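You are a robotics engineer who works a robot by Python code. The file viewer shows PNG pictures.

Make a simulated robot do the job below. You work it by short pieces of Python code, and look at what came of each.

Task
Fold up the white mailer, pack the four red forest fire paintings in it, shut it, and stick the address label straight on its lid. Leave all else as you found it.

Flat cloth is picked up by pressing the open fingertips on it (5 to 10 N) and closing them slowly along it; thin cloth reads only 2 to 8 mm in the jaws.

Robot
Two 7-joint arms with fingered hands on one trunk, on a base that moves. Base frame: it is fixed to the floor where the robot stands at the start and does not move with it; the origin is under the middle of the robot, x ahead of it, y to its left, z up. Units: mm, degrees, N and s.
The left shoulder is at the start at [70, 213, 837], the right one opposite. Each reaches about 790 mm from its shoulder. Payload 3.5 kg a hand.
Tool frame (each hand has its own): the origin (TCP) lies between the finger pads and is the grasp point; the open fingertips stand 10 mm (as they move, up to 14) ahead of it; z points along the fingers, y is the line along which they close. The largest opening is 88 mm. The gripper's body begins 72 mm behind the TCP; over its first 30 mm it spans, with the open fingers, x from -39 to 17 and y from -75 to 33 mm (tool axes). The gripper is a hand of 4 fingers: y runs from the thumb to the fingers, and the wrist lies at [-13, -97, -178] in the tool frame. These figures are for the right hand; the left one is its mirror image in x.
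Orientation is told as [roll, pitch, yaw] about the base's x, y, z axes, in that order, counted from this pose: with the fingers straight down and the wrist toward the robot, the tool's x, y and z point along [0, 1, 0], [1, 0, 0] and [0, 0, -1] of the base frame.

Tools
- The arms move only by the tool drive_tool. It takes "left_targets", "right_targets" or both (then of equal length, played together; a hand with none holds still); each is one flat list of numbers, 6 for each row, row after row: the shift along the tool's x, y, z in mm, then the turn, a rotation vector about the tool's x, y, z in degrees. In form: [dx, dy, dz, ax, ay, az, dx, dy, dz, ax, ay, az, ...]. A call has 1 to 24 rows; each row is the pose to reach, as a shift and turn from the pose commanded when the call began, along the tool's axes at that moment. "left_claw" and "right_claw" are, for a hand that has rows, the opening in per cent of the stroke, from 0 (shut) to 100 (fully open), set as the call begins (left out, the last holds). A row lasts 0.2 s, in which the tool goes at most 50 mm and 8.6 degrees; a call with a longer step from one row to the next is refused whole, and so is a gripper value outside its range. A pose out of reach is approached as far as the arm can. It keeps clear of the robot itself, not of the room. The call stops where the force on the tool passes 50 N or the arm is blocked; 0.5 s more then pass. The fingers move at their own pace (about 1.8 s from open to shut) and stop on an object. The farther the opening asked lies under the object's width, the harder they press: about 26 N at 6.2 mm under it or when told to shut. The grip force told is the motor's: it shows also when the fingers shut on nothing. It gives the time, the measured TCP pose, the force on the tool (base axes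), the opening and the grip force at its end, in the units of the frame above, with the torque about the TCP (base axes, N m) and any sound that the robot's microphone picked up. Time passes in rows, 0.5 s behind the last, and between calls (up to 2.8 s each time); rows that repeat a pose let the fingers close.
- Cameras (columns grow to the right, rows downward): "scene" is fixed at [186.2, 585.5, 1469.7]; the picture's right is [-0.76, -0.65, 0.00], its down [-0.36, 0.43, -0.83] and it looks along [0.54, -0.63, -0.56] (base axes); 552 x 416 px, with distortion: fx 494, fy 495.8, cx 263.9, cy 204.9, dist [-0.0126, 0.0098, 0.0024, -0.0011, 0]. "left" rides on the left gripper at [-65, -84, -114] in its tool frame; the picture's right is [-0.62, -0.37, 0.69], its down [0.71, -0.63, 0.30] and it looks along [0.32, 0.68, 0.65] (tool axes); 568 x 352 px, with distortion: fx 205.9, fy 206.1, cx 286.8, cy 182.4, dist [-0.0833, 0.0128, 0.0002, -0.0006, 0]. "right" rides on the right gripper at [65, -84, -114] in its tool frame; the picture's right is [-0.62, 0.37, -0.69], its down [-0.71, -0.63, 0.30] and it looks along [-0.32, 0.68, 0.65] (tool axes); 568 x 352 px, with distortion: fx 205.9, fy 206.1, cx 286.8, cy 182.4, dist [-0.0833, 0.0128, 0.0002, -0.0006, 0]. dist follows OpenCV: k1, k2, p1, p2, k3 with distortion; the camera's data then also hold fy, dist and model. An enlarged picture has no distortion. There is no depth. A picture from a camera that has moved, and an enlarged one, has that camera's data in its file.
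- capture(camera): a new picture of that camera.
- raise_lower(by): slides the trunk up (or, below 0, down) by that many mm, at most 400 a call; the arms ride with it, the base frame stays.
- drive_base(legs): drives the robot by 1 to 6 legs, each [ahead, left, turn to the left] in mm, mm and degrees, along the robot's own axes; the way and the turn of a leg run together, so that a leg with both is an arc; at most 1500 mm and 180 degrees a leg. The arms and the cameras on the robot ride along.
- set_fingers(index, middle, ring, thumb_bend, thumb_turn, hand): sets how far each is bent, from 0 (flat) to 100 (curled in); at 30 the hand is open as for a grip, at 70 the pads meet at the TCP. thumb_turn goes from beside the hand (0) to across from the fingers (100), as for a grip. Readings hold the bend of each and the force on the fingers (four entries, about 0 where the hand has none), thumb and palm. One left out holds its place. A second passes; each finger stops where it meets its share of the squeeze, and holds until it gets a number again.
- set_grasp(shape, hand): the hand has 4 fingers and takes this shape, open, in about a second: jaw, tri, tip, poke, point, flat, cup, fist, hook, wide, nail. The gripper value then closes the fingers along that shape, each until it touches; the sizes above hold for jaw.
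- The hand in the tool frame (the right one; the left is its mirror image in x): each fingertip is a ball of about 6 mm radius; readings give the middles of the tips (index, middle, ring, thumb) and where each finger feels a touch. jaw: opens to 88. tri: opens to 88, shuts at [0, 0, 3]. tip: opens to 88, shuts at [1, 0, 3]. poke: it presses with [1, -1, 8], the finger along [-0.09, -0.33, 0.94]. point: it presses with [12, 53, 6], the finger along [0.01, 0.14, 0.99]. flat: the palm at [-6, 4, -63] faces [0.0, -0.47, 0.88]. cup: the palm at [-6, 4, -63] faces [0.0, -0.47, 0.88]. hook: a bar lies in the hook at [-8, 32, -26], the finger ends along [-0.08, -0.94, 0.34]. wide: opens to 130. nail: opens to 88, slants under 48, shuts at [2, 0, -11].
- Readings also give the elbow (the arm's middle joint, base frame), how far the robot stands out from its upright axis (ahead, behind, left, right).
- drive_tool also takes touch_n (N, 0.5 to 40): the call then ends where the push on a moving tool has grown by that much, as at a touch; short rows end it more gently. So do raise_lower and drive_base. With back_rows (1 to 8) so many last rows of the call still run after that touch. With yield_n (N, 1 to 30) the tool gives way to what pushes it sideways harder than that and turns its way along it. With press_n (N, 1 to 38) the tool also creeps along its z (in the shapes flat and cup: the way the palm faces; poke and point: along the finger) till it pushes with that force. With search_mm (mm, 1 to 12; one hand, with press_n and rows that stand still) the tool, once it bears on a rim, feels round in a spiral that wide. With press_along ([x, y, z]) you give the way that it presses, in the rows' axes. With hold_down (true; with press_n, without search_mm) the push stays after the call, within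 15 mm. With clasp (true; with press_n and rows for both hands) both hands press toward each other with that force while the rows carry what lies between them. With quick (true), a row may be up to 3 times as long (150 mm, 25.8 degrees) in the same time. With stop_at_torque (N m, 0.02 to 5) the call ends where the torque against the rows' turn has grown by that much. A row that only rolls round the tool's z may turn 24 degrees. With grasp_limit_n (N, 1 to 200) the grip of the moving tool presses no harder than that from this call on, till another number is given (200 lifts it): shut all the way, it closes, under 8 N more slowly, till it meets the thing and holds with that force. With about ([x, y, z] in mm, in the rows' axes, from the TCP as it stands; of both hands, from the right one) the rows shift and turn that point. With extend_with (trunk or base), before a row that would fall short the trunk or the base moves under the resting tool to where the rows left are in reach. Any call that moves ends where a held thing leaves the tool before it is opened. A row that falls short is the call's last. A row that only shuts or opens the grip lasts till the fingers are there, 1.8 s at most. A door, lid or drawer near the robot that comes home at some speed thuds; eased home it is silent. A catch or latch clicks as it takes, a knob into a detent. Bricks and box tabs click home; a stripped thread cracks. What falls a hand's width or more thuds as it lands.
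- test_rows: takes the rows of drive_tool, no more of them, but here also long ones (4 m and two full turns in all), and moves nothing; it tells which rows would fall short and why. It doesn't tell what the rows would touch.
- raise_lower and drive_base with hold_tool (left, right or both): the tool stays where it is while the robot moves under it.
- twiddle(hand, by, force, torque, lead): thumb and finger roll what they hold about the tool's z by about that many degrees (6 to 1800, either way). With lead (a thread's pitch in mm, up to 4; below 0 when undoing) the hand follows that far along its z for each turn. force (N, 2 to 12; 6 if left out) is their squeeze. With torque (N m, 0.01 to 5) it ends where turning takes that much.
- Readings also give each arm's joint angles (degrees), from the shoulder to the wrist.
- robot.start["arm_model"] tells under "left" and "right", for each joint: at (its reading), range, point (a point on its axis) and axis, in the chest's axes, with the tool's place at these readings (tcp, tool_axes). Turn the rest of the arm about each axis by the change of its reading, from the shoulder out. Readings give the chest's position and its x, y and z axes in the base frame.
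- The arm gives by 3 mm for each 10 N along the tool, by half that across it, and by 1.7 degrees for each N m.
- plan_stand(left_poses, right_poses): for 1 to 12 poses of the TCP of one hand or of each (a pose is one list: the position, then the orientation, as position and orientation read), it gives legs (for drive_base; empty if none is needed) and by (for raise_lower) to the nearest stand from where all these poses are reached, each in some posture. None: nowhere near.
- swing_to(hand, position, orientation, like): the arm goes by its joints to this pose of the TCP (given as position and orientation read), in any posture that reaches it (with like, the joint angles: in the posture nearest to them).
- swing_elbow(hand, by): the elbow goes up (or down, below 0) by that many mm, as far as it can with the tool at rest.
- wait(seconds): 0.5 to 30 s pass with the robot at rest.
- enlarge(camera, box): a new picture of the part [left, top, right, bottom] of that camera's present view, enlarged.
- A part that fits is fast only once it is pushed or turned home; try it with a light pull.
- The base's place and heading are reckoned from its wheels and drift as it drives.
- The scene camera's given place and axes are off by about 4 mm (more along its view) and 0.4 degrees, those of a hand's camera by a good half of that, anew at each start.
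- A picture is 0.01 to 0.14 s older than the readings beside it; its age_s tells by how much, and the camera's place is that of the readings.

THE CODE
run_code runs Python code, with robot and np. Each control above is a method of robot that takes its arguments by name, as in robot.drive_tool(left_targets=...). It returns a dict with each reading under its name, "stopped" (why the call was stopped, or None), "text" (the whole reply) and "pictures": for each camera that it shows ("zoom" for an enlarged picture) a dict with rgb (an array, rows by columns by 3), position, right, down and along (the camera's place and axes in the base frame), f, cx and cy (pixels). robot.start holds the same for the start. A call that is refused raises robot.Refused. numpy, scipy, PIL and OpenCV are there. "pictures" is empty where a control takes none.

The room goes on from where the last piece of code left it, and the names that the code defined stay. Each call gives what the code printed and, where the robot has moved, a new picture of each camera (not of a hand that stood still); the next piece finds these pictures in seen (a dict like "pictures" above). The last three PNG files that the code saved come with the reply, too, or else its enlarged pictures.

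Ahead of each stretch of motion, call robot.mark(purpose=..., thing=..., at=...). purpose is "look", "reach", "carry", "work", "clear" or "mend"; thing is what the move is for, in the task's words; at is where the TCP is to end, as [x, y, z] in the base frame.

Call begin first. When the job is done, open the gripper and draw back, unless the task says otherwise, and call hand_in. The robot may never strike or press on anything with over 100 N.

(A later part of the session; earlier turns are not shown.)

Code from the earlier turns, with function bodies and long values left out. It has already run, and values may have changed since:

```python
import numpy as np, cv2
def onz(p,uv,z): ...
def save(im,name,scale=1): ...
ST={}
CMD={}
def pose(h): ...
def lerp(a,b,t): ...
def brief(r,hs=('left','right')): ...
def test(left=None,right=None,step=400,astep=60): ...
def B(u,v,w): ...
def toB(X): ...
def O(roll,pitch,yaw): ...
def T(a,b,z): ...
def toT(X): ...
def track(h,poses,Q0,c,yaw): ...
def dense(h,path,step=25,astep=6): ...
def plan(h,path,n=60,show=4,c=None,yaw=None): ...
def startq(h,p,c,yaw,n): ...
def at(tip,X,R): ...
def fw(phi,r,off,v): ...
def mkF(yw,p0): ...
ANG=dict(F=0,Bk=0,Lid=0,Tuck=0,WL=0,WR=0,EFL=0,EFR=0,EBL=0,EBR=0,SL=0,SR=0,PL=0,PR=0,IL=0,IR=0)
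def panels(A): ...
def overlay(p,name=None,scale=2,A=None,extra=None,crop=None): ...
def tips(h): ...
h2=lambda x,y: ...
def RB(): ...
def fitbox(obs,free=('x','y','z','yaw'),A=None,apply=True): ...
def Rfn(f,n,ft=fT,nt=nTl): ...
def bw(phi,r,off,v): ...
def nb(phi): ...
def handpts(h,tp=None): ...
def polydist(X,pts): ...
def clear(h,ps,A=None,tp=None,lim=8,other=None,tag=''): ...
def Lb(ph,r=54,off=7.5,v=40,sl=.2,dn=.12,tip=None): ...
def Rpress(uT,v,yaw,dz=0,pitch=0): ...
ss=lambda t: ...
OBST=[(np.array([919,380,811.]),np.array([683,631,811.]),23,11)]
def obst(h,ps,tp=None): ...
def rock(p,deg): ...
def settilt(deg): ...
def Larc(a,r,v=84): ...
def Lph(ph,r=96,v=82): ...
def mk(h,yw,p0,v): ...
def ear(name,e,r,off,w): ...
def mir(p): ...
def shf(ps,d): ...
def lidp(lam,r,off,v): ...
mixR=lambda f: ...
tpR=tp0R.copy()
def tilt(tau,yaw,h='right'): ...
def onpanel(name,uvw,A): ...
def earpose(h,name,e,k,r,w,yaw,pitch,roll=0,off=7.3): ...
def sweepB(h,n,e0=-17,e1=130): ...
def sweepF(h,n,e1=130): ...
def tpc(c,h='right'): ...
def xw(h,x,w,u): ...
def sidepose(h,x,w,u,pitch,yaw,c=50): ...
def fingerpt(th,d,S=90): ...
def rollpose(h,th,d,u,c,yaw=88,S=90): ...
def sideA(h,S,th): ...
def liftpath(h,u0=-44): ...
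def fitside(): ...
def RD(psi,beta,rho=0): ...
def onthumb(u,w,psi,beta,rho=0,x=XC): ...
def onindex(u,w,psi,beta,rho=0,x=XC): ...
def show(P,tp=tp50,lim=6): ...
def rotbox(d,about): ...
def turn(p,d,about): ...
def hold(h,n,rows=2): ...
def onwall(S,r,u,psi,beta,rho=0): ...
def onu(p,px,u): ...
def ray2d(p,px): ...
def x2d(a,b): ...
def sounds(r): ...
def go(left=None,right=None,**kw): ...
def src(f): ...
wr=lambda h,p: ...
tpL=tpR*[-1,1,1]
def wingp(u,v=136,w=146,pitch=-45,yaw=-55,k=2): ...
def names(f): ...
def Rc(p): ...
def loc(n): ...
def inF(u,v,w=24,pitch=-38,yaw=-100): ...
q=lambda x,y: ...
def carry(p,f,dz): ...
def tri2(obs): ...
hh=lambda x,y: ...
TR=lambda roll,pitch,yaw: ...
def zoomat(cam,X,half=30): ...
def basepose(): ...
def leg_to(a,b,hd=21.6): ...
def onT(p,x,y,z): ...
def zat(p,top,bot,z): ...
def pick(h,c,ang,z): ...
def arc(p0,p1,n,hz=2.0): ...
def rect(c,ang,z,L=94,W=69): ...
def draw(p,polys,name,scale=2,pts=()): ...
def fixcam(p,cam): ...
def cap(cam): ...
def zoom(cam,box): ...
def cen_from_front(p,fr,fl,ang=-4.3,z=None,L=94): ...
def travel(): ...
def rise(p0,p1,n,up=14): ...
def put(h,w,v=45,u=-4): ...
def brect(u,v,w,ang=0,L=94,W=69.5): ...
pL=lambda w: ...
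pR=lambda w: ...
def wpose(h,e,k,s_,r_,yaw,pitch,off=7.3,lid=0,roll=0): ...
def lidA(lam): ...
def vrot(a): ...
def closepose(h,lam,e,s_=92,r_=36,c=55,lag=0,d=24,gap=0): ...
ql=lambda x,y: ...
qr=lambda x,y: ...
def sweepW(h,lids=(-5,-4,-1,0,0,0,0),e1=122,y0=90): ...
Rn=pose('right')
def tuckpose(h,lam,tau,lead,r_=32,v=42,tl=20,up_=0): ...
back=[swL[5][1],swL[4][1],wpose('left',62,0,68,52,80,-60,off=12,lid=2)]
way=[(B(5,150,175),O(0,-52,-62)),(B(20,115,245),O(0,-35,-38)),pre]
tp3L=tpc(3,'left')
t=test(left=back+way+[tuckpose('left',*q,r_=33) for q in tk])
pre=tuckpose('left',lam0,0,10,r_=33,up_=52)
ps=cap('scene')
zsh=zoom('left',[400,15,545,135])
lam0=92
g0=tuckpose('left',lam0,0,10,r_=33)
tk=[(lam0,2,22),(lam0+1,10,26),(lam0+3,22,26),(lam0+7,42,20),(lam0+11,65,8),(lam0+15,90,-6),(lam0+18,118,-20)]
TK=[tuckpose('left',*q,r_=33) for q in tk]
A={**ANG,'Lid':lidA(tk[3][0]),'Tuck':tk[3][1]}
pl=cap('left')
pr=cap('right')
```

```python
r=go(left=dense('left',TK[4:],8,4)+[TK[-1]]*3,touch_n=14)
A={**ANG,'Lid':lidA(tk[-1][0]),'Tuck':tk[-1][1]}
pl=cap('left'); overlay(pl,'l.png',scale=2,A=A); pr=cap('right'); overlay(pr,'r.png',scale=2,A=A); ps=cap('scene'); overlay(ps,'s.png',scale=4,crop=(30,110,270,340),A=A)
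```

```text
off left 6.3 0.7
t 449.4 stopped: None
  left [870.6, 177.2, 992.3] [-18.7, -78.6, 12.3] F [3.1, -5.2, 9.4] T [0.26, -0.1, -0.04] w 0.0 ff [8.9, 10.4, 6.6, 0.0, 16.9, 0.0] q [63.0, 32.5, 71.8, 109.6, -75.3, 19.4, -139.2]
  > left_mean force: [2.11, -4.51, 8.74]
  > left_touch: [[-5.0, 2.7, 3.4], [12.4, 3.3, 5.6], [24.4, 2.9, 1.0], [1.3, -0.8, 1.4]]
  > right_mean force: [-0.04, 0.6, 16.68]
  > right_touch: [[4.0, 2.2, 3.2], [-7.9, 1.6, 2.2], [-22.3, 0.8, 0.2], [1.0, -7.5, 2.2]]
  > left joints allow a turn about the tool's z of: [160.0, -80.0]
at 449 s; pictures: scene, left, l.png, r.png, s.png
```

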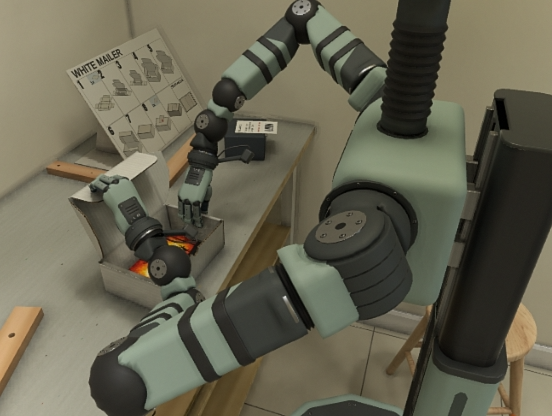

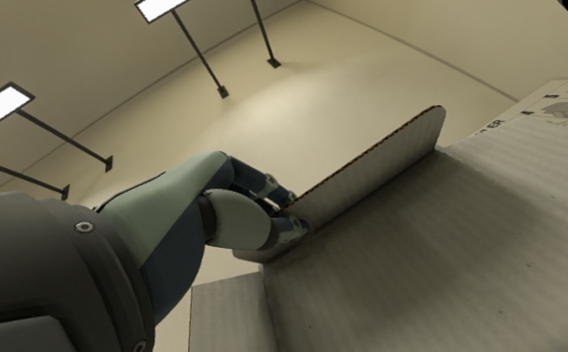

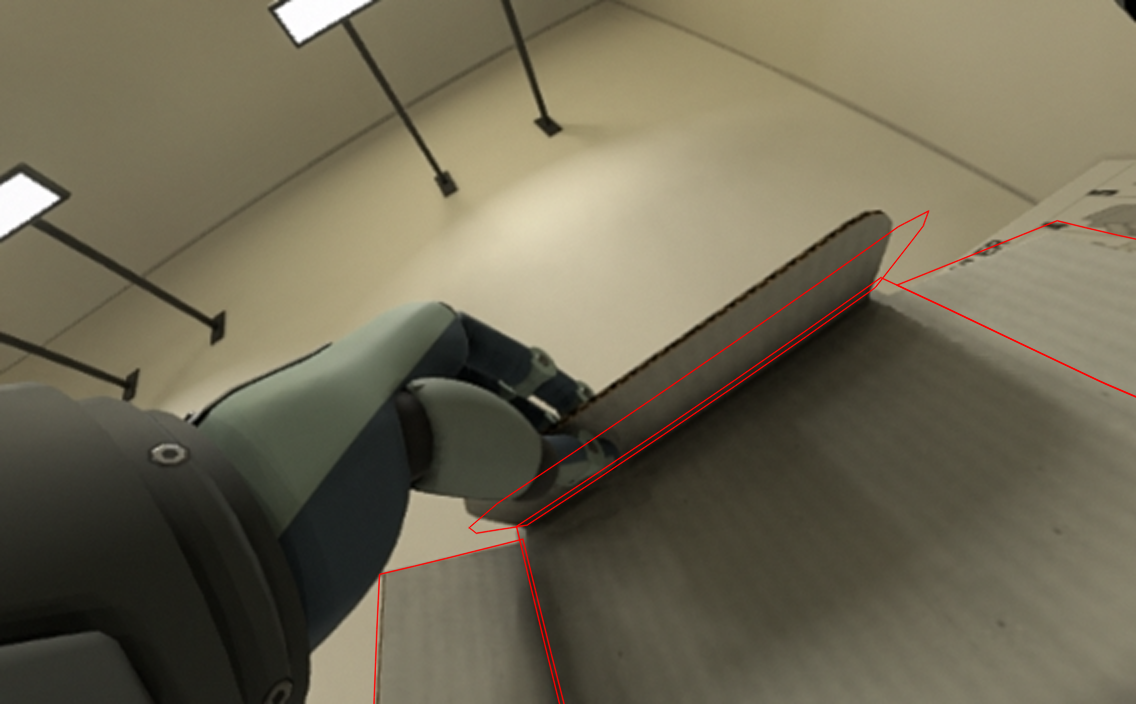

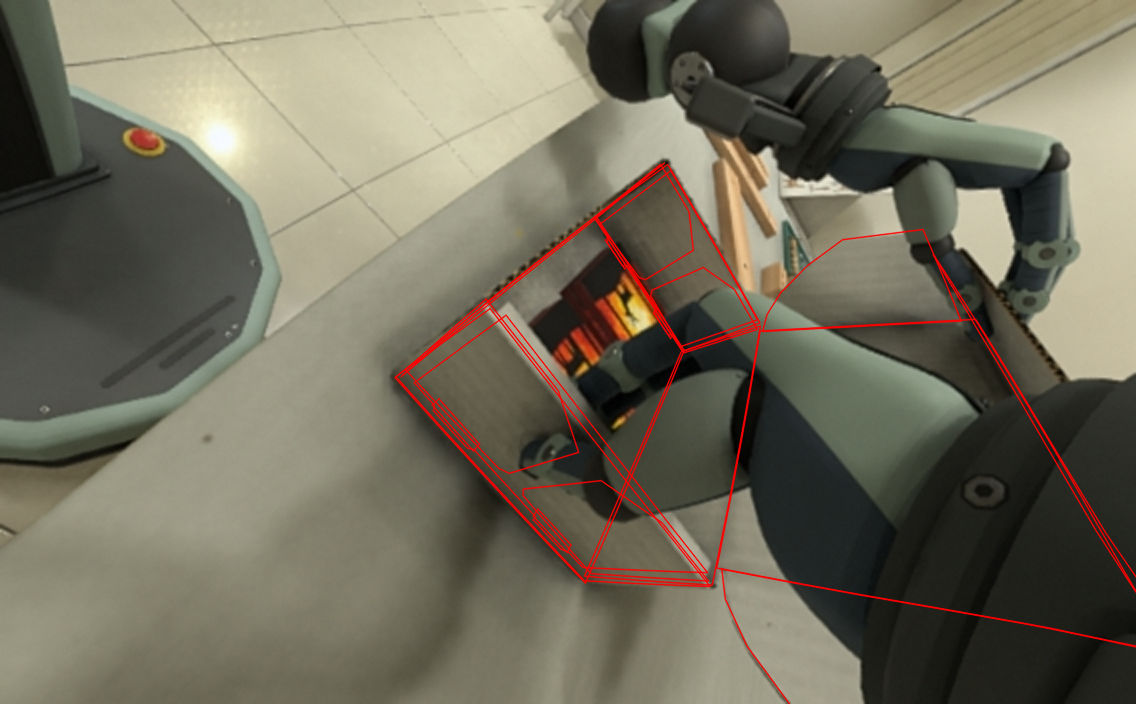

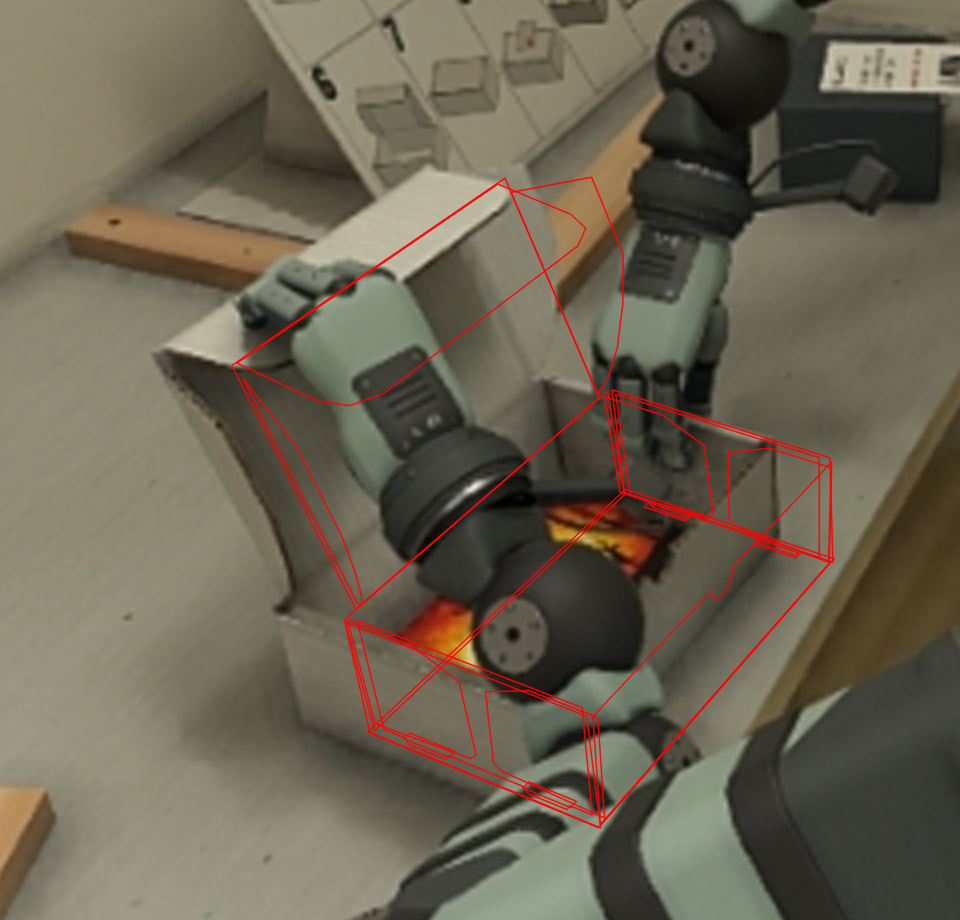

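```python
obs=[(pl,'Tuck',[(329,-72),(329,72)],hh(700,325)),(pl,'Tuck',[(329,-72),(329,72)],hh(820,238)),(pl,'Tuck',(265,-92.5),hh(869,297)),(pl,'Tuck',(265,92.5),hh(522,527)),(pl,'WL',(238,156),hh(381,574))]
d=fitbox(obs,free=('Lid','Tuck','WL'),A=A,apply=False)
Ap={**ANG,'Lid':d['Lid'],'Tuck':d['Tuck']}; Rm,t_=panels(Ap)['_Tuck']; print('tips on flap',((toB(tips('left'))-t_)@Rm).round(1))
pT=tuckpose('left',lam0+20,138,-36,r_=33); print(toB(pT[0]),toB(pose('left')[0]),toB(CMD['left'][0]))
clear('left',pT,A={**ANG,'Lid':lidA(lam0+20),'Tuck':122},tp=tp3L,lim=22,other=(Rn,tpR))
t=test(left=[pT]); print(t['text'][:30])
```

```text
{'Lid': -17.9, 'Tuck': 107.9, 'WL': 61.3} res [0.4 0.4 3.6 3.1 0.4]
tips on flap [[298.6  37.9  -6. ]
 [291.6  53.3  -6.1]
 [289.8  65.3  -4.7]
 [298.8  43.4   4.8]]
[ 87.69270437  42.85505036 171.94969197] [ 81.58929838  42.98732395 189.50001   ] [ 80.08080512  42.85505036 183.40468941]
 {'Tuck:index2': -7, 'Tuck:middle2': -7, 'Tuck:ring2': -7, 'F:wrist': 0, 'SL:wrist': 0, 'EFL:wrist': 2, 'Tuck:thumb1': 3, 'IL:wrist': 3, 'Tuck:thumb2': 4, 'Tuck:index1': 7, 'Lid:ring2': 10, 'Lid:middle2': 12, 'Lid:thumb2': 12, 'Tuck:ring1': 13, 'Lid:index2': 16, 'F:cam': 17, 'Tuck:middle1': 17}
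every row is in reach
left fingertips at the last pose, as now bent (base frame): [[880.0, 174.0, 981.0], [884.0, 191.0, 981.0], [882.0, 203.0, 981.0], [879.0, 179.0, 971.0]]
every row is in reach
left fin
at 449 s; pictures: scene
```

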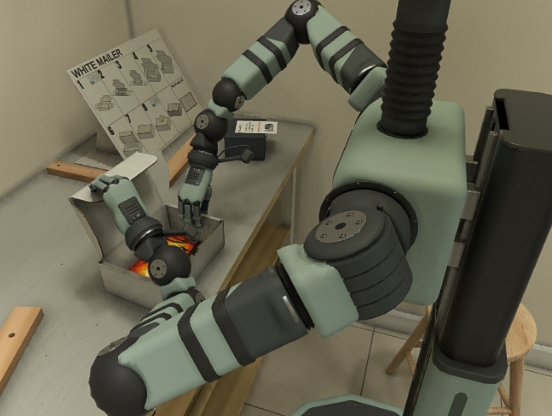

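```python
pT=tuckpose('left',lam0+21,132,-34,r_=33)
clear('left',pT,A={**ANG,'Lid':lidA(lam0+21),'Tuck':120},tp=tp3L,lim=16,other=(Rn,tpR))
r=go(left=[lerp(CMD['left'],pT,f) for f in(.4,.8,1,1,1,1)])
A={**ANG,'Lid':-20,'Tuck':120}
pl=cap('left'); overlay(pl,'l.png',scale=2,A=A)
```

```text
{'Tuck:index2': -7, 'Tuck:ring2': -6, 'Tuck:middle2': -5, 'Tuck:thumb2': 0, 'Tuck:thumb1': 2, 'Tuck:index1': 10, 'Lid:ring2': 11, 'Lid:middle2': 14, 'Lid:thumb2': 15, 'Tuck:ring1': 16}
  off left 9.5 1.3
t 451.0 stopped: None
  left [879.1, 178.7, 987.0] [-17.9, -76.2, 11.4] F [5.6, -4.0, 13.1] T [0.31, -0.28, -0.05] w 0.0 ff [11.3, 13.8, 7.2, 0.1, 18.6, 0.0] q [61.0, 33.3, 76.1, 109.0, -69.9, 20.4, -137.4]
  > left_mean force: [4.93, -3.82, 12.89]
  > left_touch: [[-1.6, 2.9, 3.3], [14.3, 5.2, 7.9], [23.9, 3.5, 1.0], [1.2, -1.0, 2.3]]
  > right_mean force: [-0.11, 0.53, 16.21]
  > right_touch: [[3.7, 2.5, 2.5], [-8.9, 1.9, 2.2], [-22.0, 0.4, -0.6], [0.8, -7.4, 2.5]]
  > left joints allow a turn about the tool's z of: [160.0, -70.0]
at 451 s; pictures: scene, left, l.png
```

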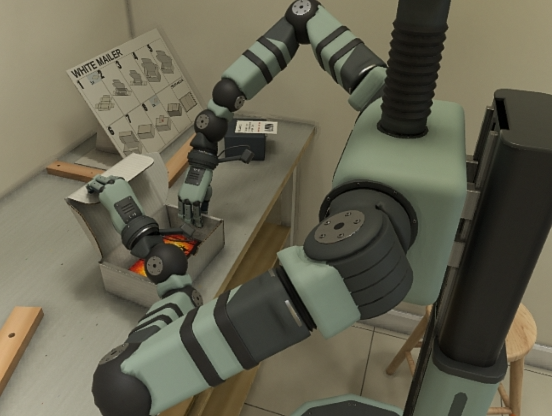

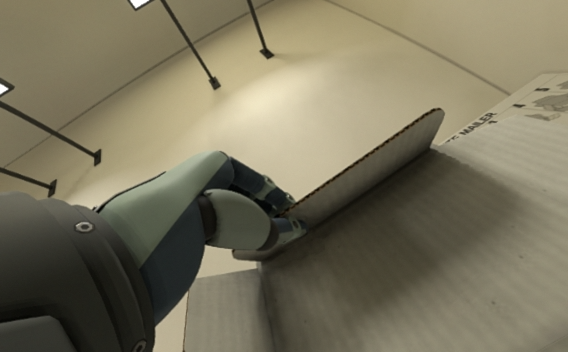

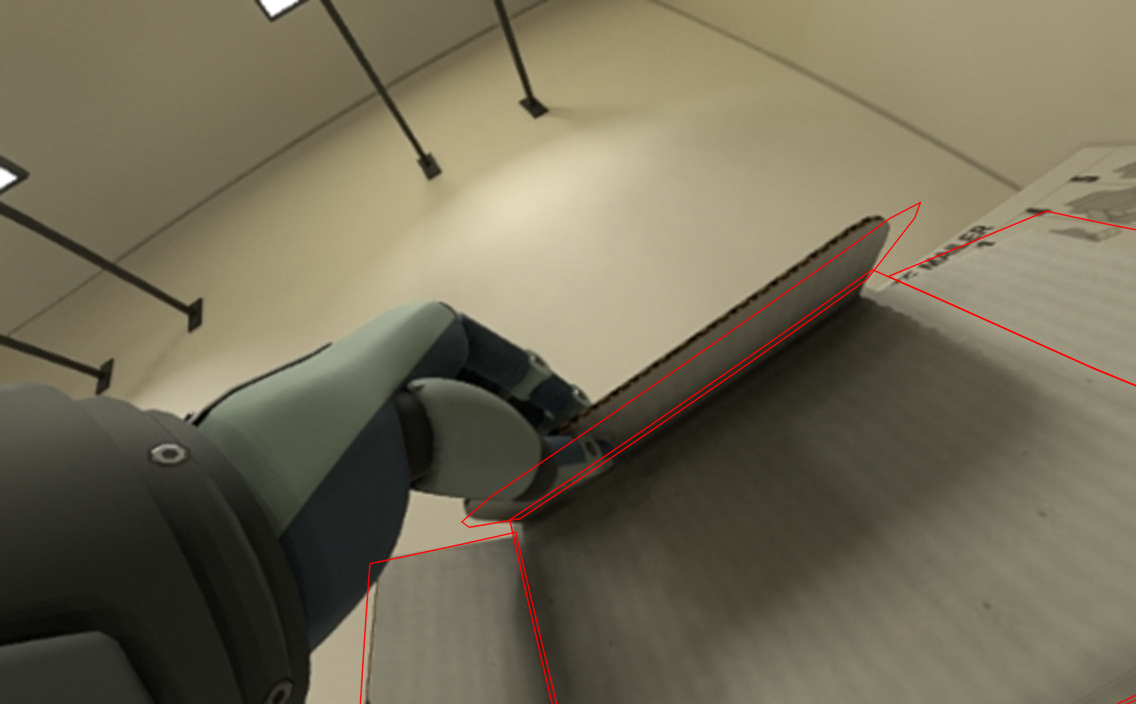

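```python
ret=[tuckpose('left',106,100,-14,r_=33),tuckpose('left',101,80,-6,r_=33),tuckpose('left',97,58,0,r_=33)]
robot.mark(purpose='clear',thing='white mailer (tuck flap)',at=[float(x) for x in tuckpose('left',97,58,0,r_=33,up_=50)[0]])
r=go(left=dense('left',ret,8,5),quiet=True); print(r['left_contact_force'])
off=[ret[-1],ret[-1]]+[tuckpose('left',97,58,0,r_=33,up_=x) for x in(8,28,50)]
r=go(left=off,left_claw=42,grasp_limit_n=200)
A={**ANG,'Lid':lidA(97),'Tuck':56}
pl=cap('left'); overlay(pl,'l.png',scale=2,A=A); pr=cap('right'); overlay(pr,'r.png',scale=2,A=A)
```

```text
[0.7, -1.3, -0.3]
t 455.6 stopped: None
  left [809.6, 180.7, 1051.1] [-19.8, -50.8, 13.1] F [0.3, -0.2, 0.3] T [0.0, 0.01, -0.03] w 35.9 ff [0.0, 0.1, 0.0, 0.0, 0.0, 0.1] q [81.0, 51.4, 85.3, 140.6, -27.9, 62.9, -105.4]
  > right_touch: [[3.6, 3.4, 2.3], [-7.8, 2.5, 1.1], [-22.5, 1.2, 0.2], [1.2, -6.3, 2.2]]
  > left joints allow a turn about the tool's z of: [180.0, 0.0]
  resync left
at 456 s; pictures: scene, left, l.png, r.png
```

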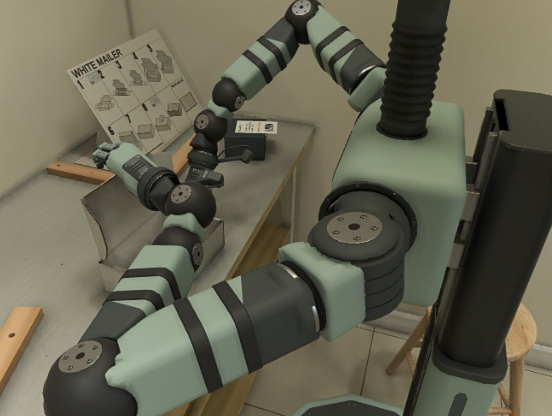

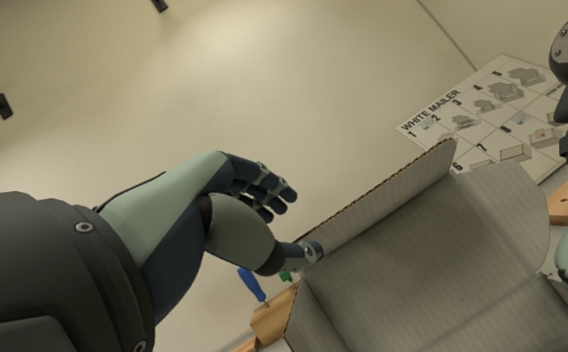

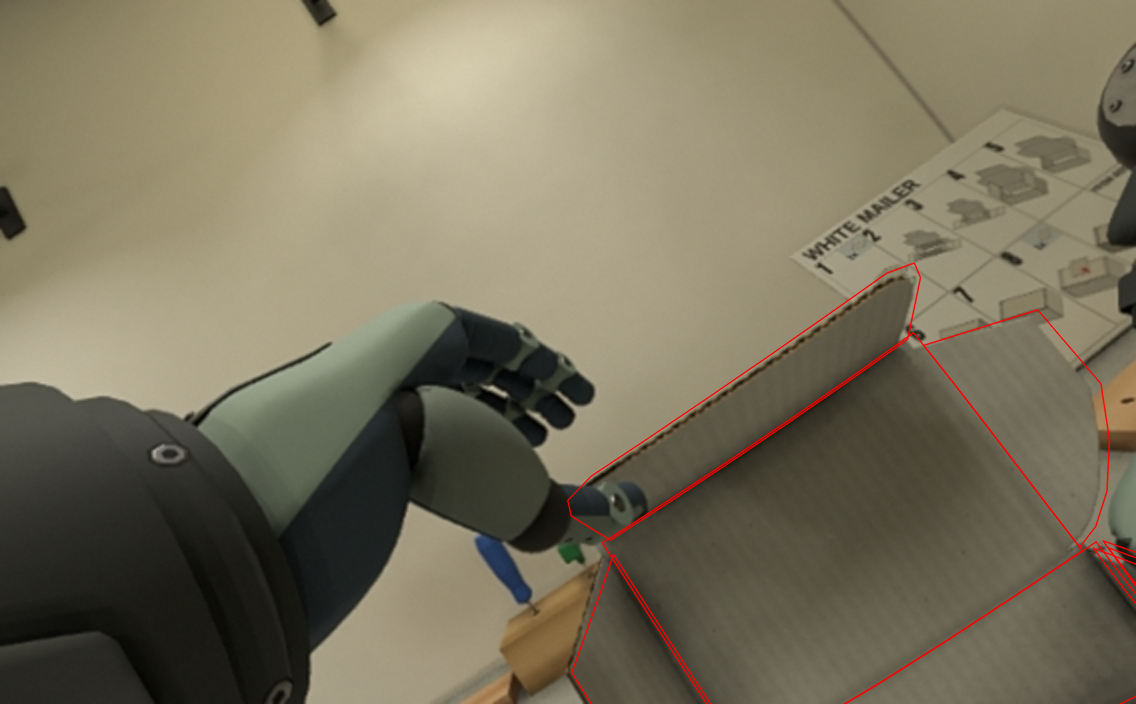

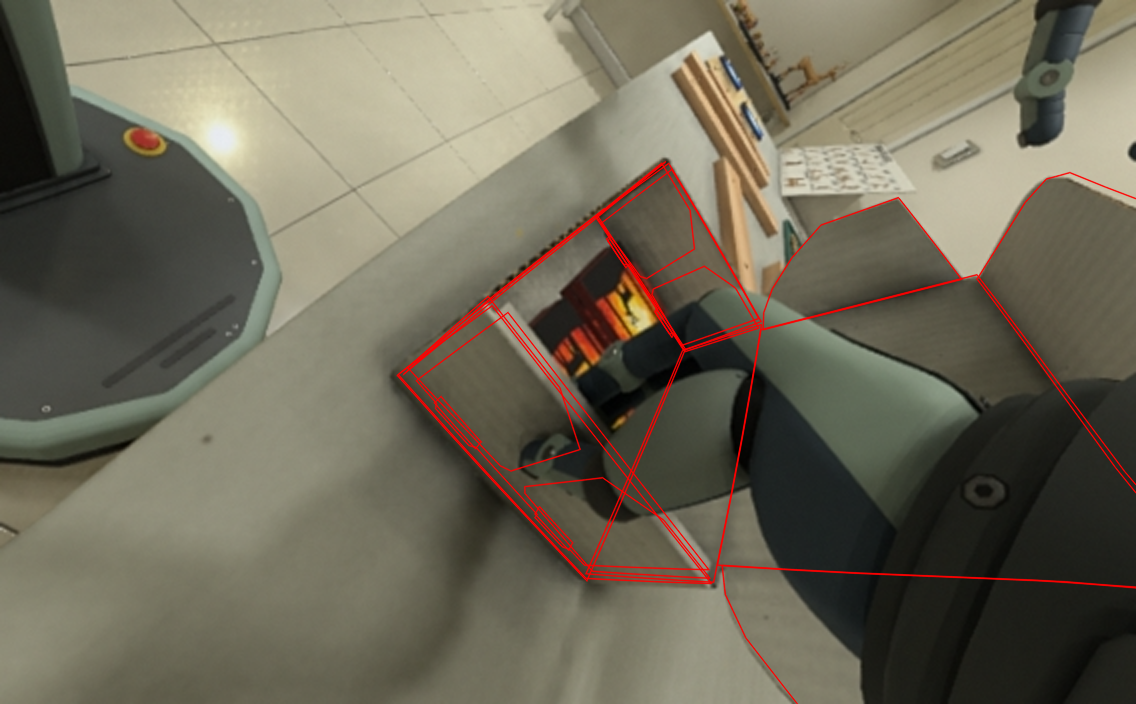

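```python
ANG.update({'Lid':lidA(97),'Tuck':59,'WL':62})
Rw=vrot(-15)@O(0,0,-93)
Lh_=(B(-28,104,48),Rw)
wayL=[(B(-12,85,235),vrot(-12)@O(0,-38,-28)),(B(-40,108,165),vrot(-15)@O(0,-16,-65)),(B(-40,105,100),Rw),Lh_]
for i,p in enumerate(dense('left',wayL,25,7)): clear('left',p,tp=tpc(42,'left'),lim=16,other=(Rn,tpR),tag=str(i))
clear('left',Lh_,A={**ANG,'Lid':12},tp=tpc(8,'left'),lim=16,tag='lid fwd')
t=test(left=wayL); print(t['text'][:200])
swR=sweepW('right',lids=(-4,-3,0,5,5,3,2),y0=90,e1=124); tp8R=tpc(8,'right')
for (e,l),p in swR: clear('right',p,A={**ANG,'WR':e,'Lid':l},tp=tp8R,lim=9,other=(Lh_,tpL),tag='e%d %s %s'%(e,toB(p[0]).round(),obst('right',p,tp8R)))
wayR=[(B(-15,-104,66),O(0,0,94)),(B(-12,-108,92),O(0,-4,94)),(B(14,-152,114),O(0,-32,90)),(B(48,-190,121),O(0,-52,88)),(B(100,-188,121),O(0,-60,88)),(B(112,-168,121),O(0,-60,88)),swR[0][1]]
for i,p in enumerate(dense('right',wayR,25,7)): clear('right',p,tp=tpc(35 if i<5 else 15,'right'),lim=14,tag='%d %s'%(i,obst('right',p,tp8R)))
t=test(right=wayR+[p for s_,p in swR[1:]]); print(t['text'][:200]); print([ (toT(a).round(),toT(b).round(),hw,hh_) for a,b,hw,hh_ in OBST])
```

```text
0 {}
1 {}
2 {}
3 {}
4 {}
5 {}
6 {}
7 {}
8 {}
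9 {}
10 {}
11 {}
12 {}
13 {'SL:thumb2': 14, 'IL:index2': 15, 'IL:middle2': 16}
14 {'SL:thumb2': 12, 'IL:index2': 15}
lid fwd {'SL:thumb2': 0, 'IL:index2': 0, 'IL:middle2': 1, 'EFL:index2': 2, 'IL:ring2': 2, 'EFL:middle2': 3, 'EFL:ring2': 3, 'EFL:thumb2': 4, 'IL:thumb2': 5, 'SL:index2': 6, 'SL:middle2': 7, 'SL:ring2': 7, 'EBL:ring2': 10, 'IL:index1': 10, 'SL:thumb1': 12, 'EFL:index1': 13, 'SL:index1': 15, 'IL:thumb1': 15}
left hand would fall short: row 1 (row 1: joint 4 at its end (1 is at the shoulder); short by 13.0 mm and 6.0 degrees; another posture of the arm reaches the last pose; with extend_with the robot looks for a place from which the rows are in reach)
left fingertips at the last pose, as now bent (base frame): [[750.0, 186.0, 846.0], [763.0, 189.0, 850.0], [776.0, 191.0, 856.0], [746.0, 236.0, 848.0]]
left hand would fall short: row 1 (row 1: joint 4 at its end (1 is at the shoulder); short by 13.0 mm and 6.0 degrees; another posture of the arm reaches the last pose; with extend_with the robot look
e-3 [ 106. -150.  123.] (99, '') {'WR:index2': 7, 'WR:index1': 8}
e6 [  88. -153.  125.] (99, '') {'WR:index2': 1, 'WR:index1': 6}
e32 [  58. -151.  127.] (99, '') {'WR:index2': 1}
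e60 [  32. -135.  125.] (99, '') {'WR:index2': 0, 'WR:middle2': 8}
e85 [  23. -115.  124.] (99, '') {'WR:index2': 0, 'WR:middle2': 2, 'WR:ring2': 7}
e104 [ 20. -98. 126.] (99, '') {'WR:index2': 0, 'WR:middle2': 0, 'WR:ring2': 3}
e124 [ 23. -81. 126.] (99, '') {'WR:middle2': 0, 'WR:index2': 1, 'WR:ring2': 2}
0 (99, '') {'SR:thumb2': 11, 'IR:index2': 12, 'IR:middle2': 13, 'EFR:index2': 14, 'IR:ring2': 14}
1 (99, '') {'IR:index2': 12, 'IR:middle2': 13}
2 (99, '') {}
3 (99, '') {}
4 (99, '') {}
5 (99, '') {}
6 (99, '') {}
7 (99, '') {}
8 (99, '') {}
9 (99, '') {}
10 (99, '') {}
11 (99, '') {}
12 (99, '') {}
13 (99, '') {}
14 (99, '') {}
15 (99, '') {'WR:index2': 8, 'WR:index1': 9}
every row is in reach
right fingertips at the last pose, as now bent (base frame): [[840.0, 48.0, 922.0], [852.0, 44.0, 922.0], [865.0, 37.0, 922.0], [841.0, 39.0, 909.0]]
every row is in reach
right fingertips at the last pose, as now bent (base frame): [[840.0, 48.0, 922.0], [852.0, 44.0, 922.0], [865.0, 37.0, 922.0], [841.0, 39.0, 909.0]]
[(array([994.,  15., 811.]), array([867., 335., 811.]), 23, 11)]
at 456 s; pictures: scene
```

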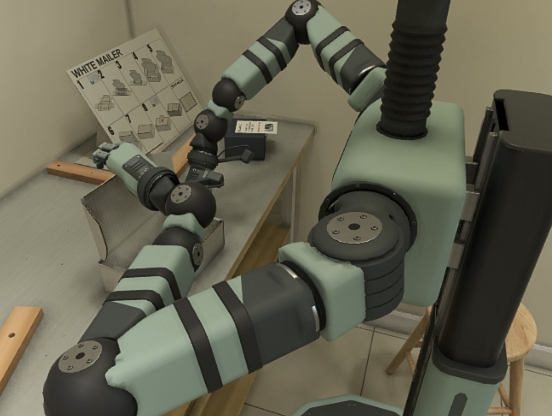

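```python
pp=dict(pl); pp.update({k:zsh[k] for k in('position','right','down','along')})
for n,q,z_ in(('sheet BL',(845,272),801),('sheet BR',(1081,101),801),('bar near',(900,312),822),('bar near2',(945,325),822),('bar far',(1090,124),822),('bar2 end',(818,305),822),('bar2 far',(700,258),822)):
    X=onz(pp,hh(*q),z_); print(n,toT(X).round(),toB(X).round())
print('R wrist',[toB(wr('right',p)).round() for p in (wayR[4],wayR[5],swR[0][1])])
wayL=[(B(8,112,238),vrot(-6)@O(0,-40,-40)),(B(-28,128,170),vrot(-14)@O(0,-18,-72)),(B(-38,106,100),Rw),Lh_]
for i,p in enumerate(dense('left',wayL,25,7)): clear('left',p,tp=tpc(42,'left'),lim=16,other=(Rn,tpR),tag=str(i))
t=test(left=wayL); print(t['text'][:200])
```

```text
sheet BL [1063. -499.  801.] [ 317. -269.   -2.]
sheet BR [1012. -896.  801.] [ 325. -670.   -2.]
bar near [ 962. -453.  822.] [ 210. -238.   19.]
bar near2 [ 920. -457.  822.] [ 170. -249.   19.]
bar far [ 968. -806.  822.] [ 268. -587.   19.]
bar2 end [1037. -422.  822.] [ 281. -197.   19.]
bar2 far [1249. -422.  822.] [ 490. -167.   19.]
R wrist [array([ 106., -391.,  126.]), array([ 118., -371.,  126.]), array([ 119., -353.,  128.])]
0 {}
1 {}
2 {}
3 {}
4 {}
5 {}
6 {}
7 {}
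8 {}
9 {}
10 {}
11 {}
12 {'IL:index2': 14, 'SL:thumb2': 15, 'IL:middle2': 16, 'IL:ring2': 16}
13 {'SL:thumb2': 12, 'IL:index2': 15}
every row is in reach
left fingertips at the last pose, as now bent (base frame): [[750.0, 186.0, 846.0], [763.0, 189.0, 850.0], [776.0, 191.0, 856.0], [746.0, 236.0, 848.0]]
every row is in reach
left fingertips at the last pose, as now bent (base frame): [[750.0, 186.0, 846.0], [763.0, 189.0, 850.0], [776.0, 191.0, 856.0], [746.0, 236.0, 848.0]]
at 456 s; pictures: scene
```

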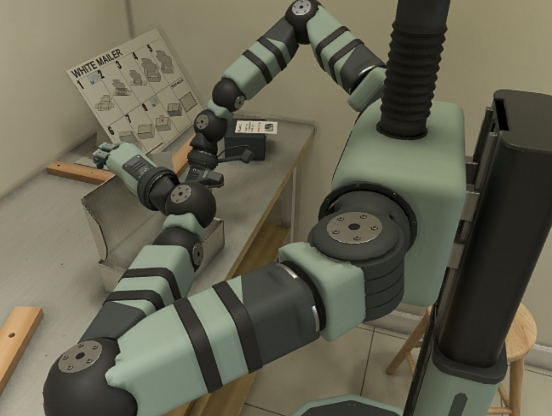

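```python
OBST.append((T(941,-455,811),T(968,-806,811),23,11)); OBST.append((T(1037,-422,811),T(1249,-422,811),23,11))
robot.mark(purpose='reach',thing='white mailer (hold it by the left wall)',at=[float(x) for x in Lh_[0]])
r=go(left=dense('left',wayL,30,8),quiet=True); print(toB(pose('left')[0]),r['left_finger forces'])
r=go(left=[Lh_]*5,left_claw=0,quiet=True); print(r['left_width'],r['left_finger forces'],r['left_contact_force'])
robot.mark(purpose='work',thing='white mailer (hold it by the left wall)',at=[float(x) for x in Lh_[0]])
r=hold('left',18,5); brief(r,('left',))
pl=cap('left'); overlay(pl,'l.png',scale=2); pr=cap('right'); overlay(pr,'r.png',scale=2)
```

```text
[-27.25834807 105.06300247  46.70001   ] [0.0, 0.0, 0.1, 0.1, 0.0, 0.0]
3.6 [12.3, 7.1, 5.1, 0.1, 24.4, 0.1] [0.2, -1.1, 0.2]
t 462.8 stopped: None
  left [749.5, 211.2, 848.2] [15.9, 0.8, -79.9] F [-3.1, 3.1, 18.8] T [0.12, -0.04, -0.07] w 4.1 ff [13.2, 8.0, 4.8, 0.0, 29.3, 0.0] q [100.0, 47.7, 70.2, 113.5, 37.8, -11.1, -127.5]
  > left_mean force: [-2.56, 2.26, 13.17]
  > left_touch: [[-3.6, 1.8, 2.2], [9.0, 0.8, 2.2], [23.5, 1.1, 0.1], [-0.5, -8.6, 2.5]]
  > right_mean force: [1.46, -0.99, 15.08]
  > right_touch: [[3.6, 2.6, 3.2], [-7.7, 2.5, 2.1], [-21.7, 1.3, -0.1], [0.8, -7.4, 1.5]]
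  > left joints allow a turn about the tool's z of: [90.0, -70.0]
at 463 s; pictures: scene, left, l.png, r.png
```

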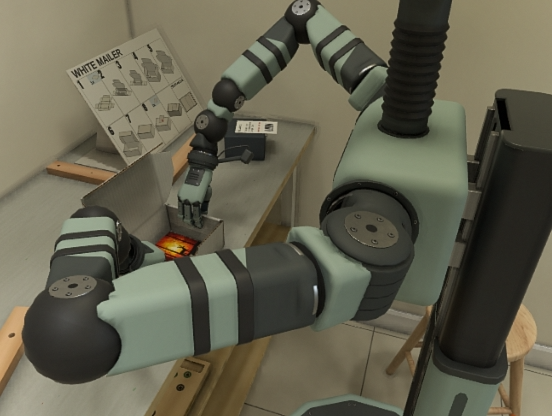

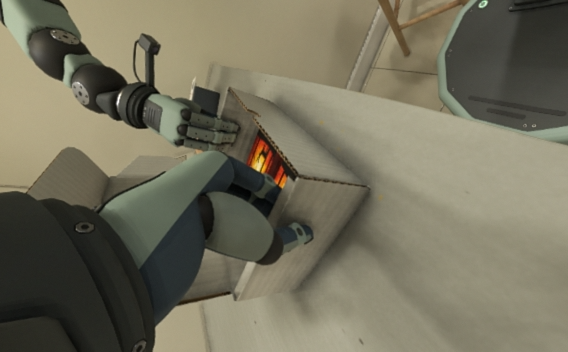

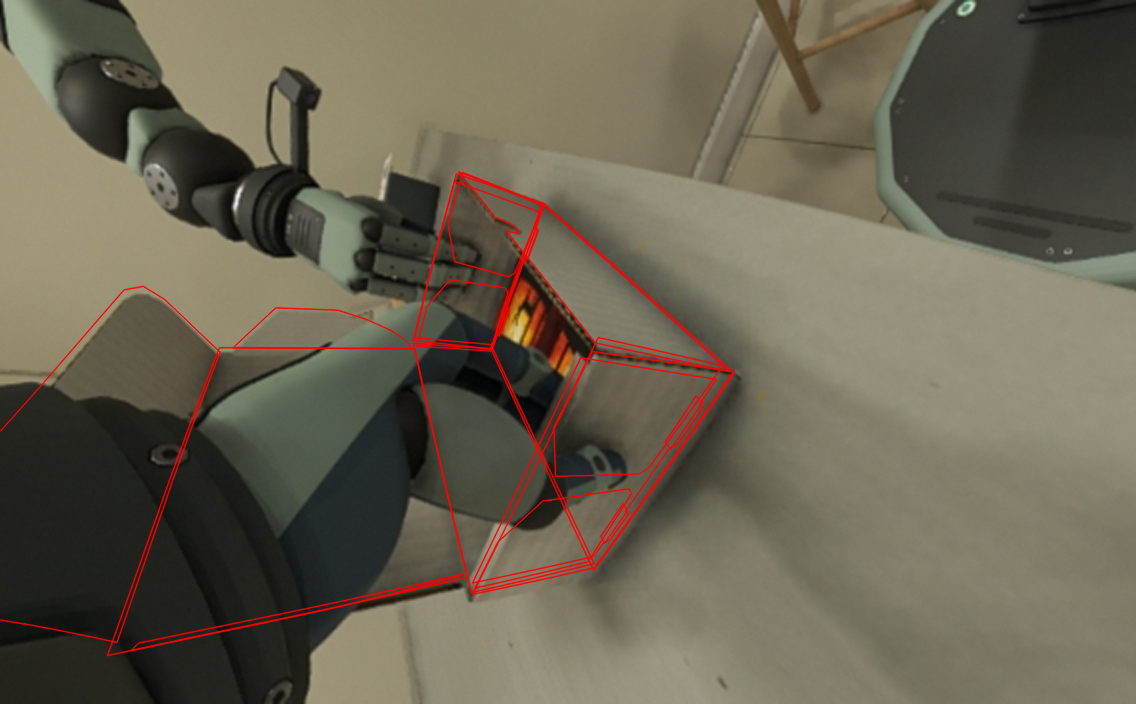

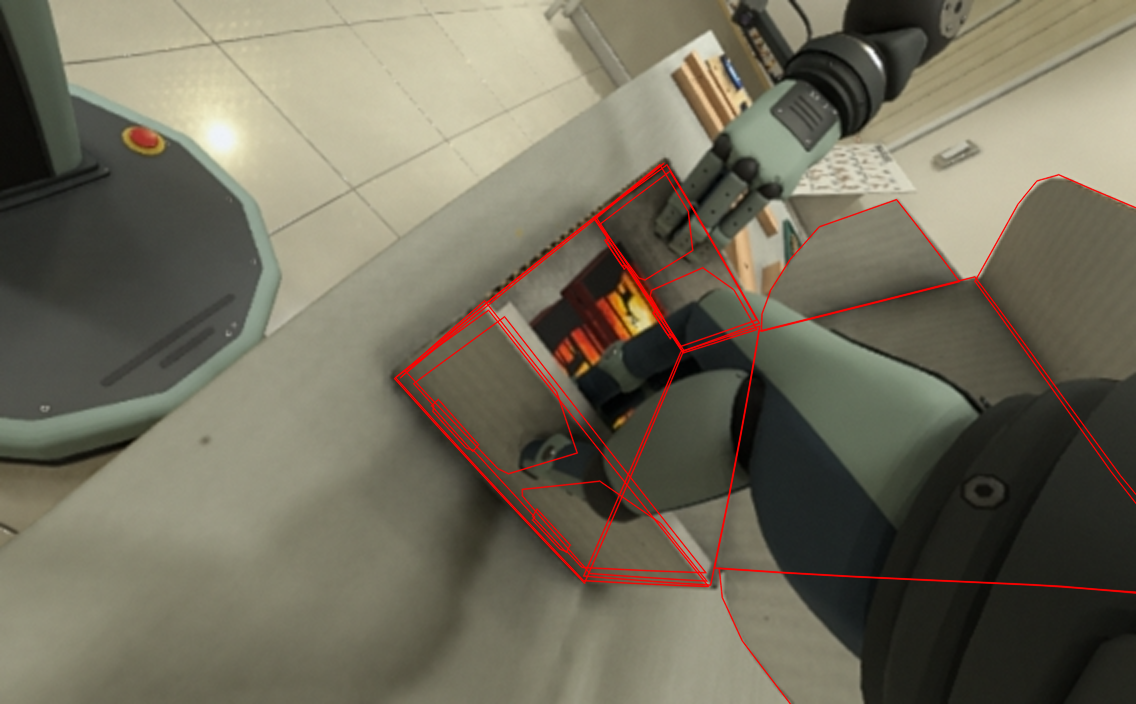

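```python
Rq=pose('right'); CMD['right']=(Rq[0]-[0,0,4.8],Rq[1])
robot.mark(purpose='reach',thing='white mailer (right lid wing)',at=[float(x) for x in swR[0][1][0]])
R1_=(Rq[0]+[0,0,1],Rq[1])
r=go(right=[R1_,R1_]+wayR[:2],right_claw=36,quiet=True)
r=go(right=dense('right',wayR[2:],27,7),right_claw=8); print(toB(pose('right')[0]),toB(swR[0][1][0]))
pl=cap('left'); overlay(pl,'l.png',scale=2); pr=cap('right'); overlay(pr,'r.png',scale=2)
```

```text
off right 3.4 0.6
  resync right
t 467.4 stopped: None
  right [939.7, -5.8, 925.3] [0.2, -60.1, 103.0] F [0.3, -0.1, 0.1] T [-0.02, 0.0, -0.02] w 6.0 ff [0.0, 0.0, 0.0, 0.1, 0.1, 0.1] q [68.5, 49.5, 78.7, 62.6, -48.4, -66.4, -73.8]
  > left_touch: [[-3.5, 2.0, 1.5], [9.1, 1.1, 2.3], [22.4, 0.8, 0.0], [-0.3, -7.7, 1.9]]
  > right joints allow a turn about the tool's z of: [210.0, -130.0]
[ 106.78467913 -150.99464116  122.50001   ] [ 105.56109235 -150.19516362  122.86768858]
at 467 s; pictures: scene, right, l.png, r.png
```

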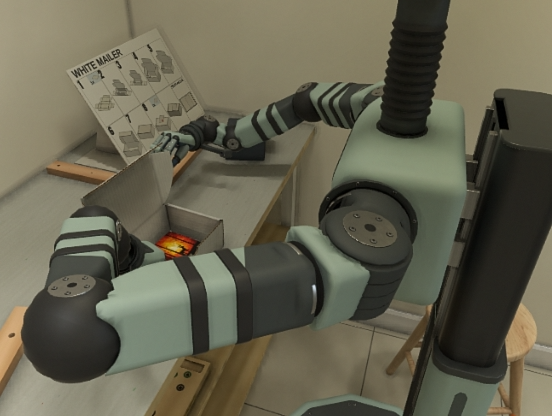

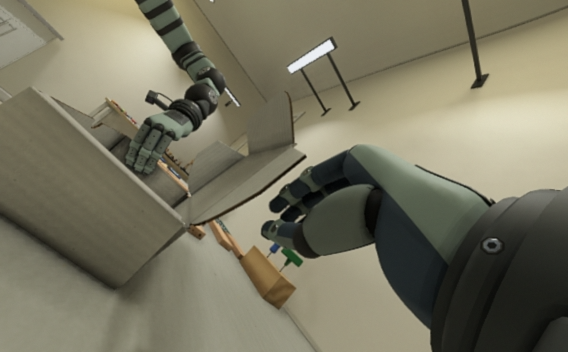

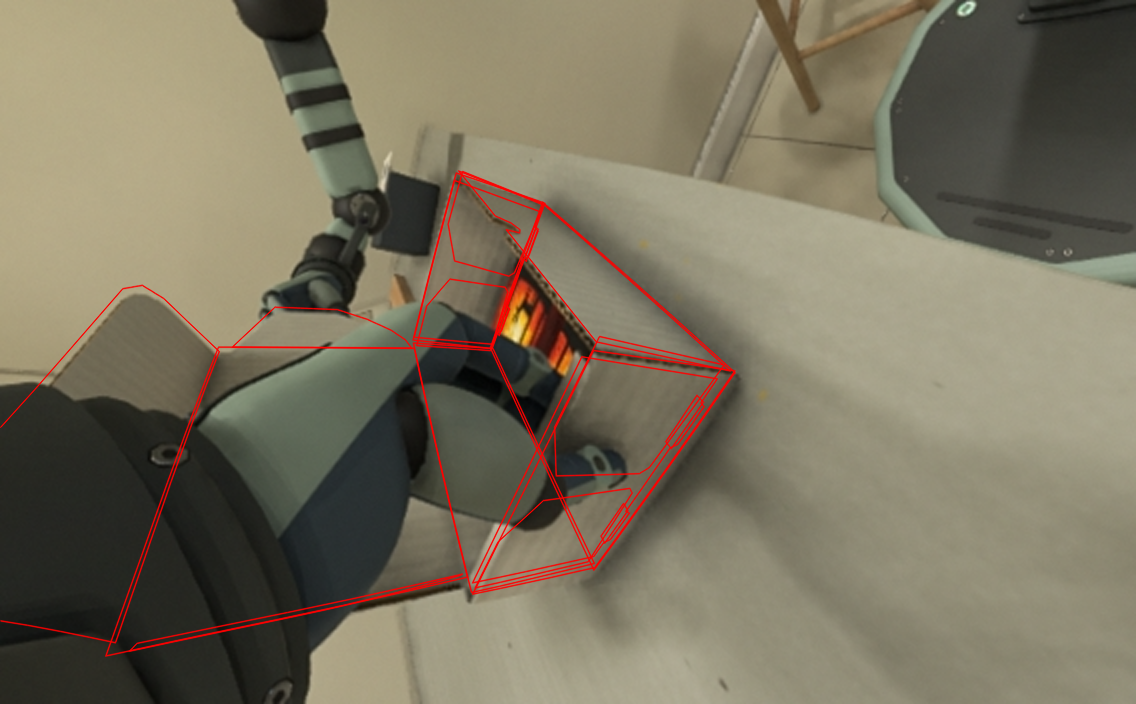

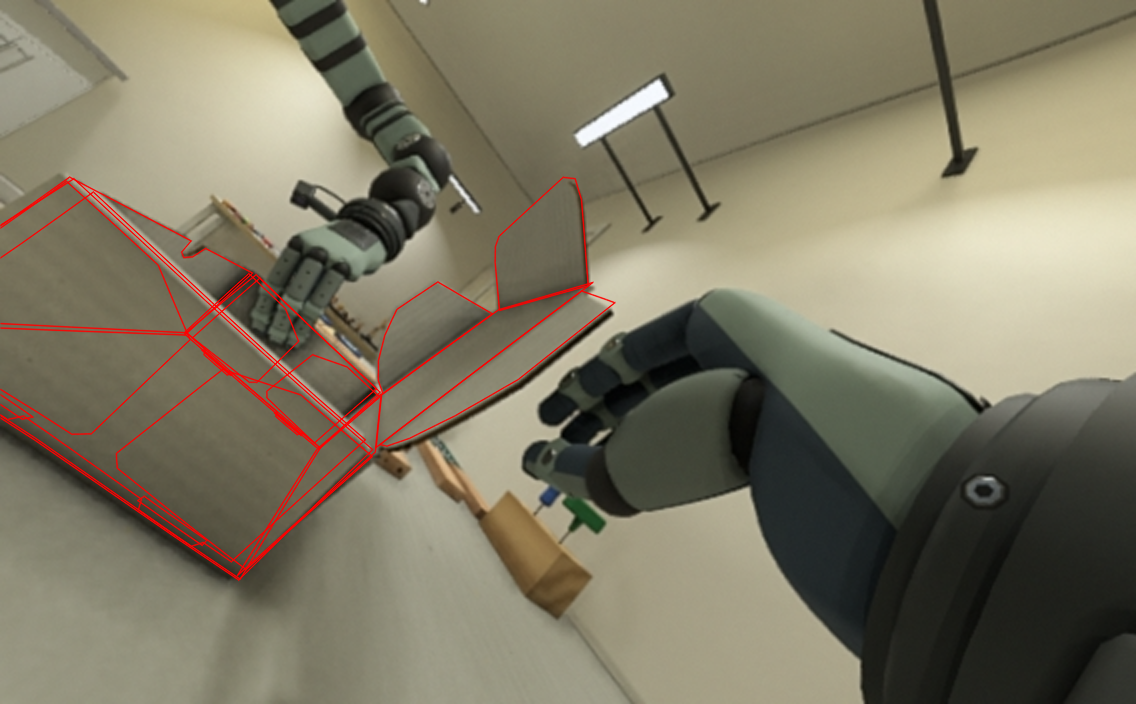

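```python
robot.mark(purpose='work',thing='white mailer (fold the right lid wing in)',at=[float(x) for x in swR[-1][1][0]])
r=go(right=dense('right',[p for s_,p in swR[1:]],11,6)+[swR[-1][1]]*4); print(toT(np.array(ST['right_elbow'])))
A={**ANG,'WR':122,'Lid':2}
pl=cap('left'); overlay(pl,'l.png',scale=2,A=A); pr=cap('right'); overlay(pr,'r.png',scale=2,A=A)
```

```text
t 471.7 stopped: None
  right [842.1, 43.2, 927.6] [0.5, -60.0, 72.9] F [2.7, -0.4, 1.5] T [-0.02, 0.03, 0.12] w 7.5 ff [0.0, 0.1, 0.0, 0.1, 3.5, 0.0] q [81.9, 64.9, 53.1, 121.3, -43.3, -5.7, -113.7]
  > left_mean force: [-7.69, 14.61, 15.32]
  > left_touch: [[-5.3, -5.1, -0.2], [13.3, -1.5, 4.3], [23.0, -0.6, 0.1], [3.5, -12.9, 2.0]]
  > right_mean force: [8.37, -20.39, 9.77]
  > right_touch: [-, -, -, [7.8, -22.2, -17.3]]
  > right joints allow a turn about the tool's z of: [80.0, -120.0]
  > heard: click, click
['heard: click, click']
[ 542.16619207 -641.1053581  1066.9       ]
at 472 s; pictures: scene, right, left, l.png, r.png
```

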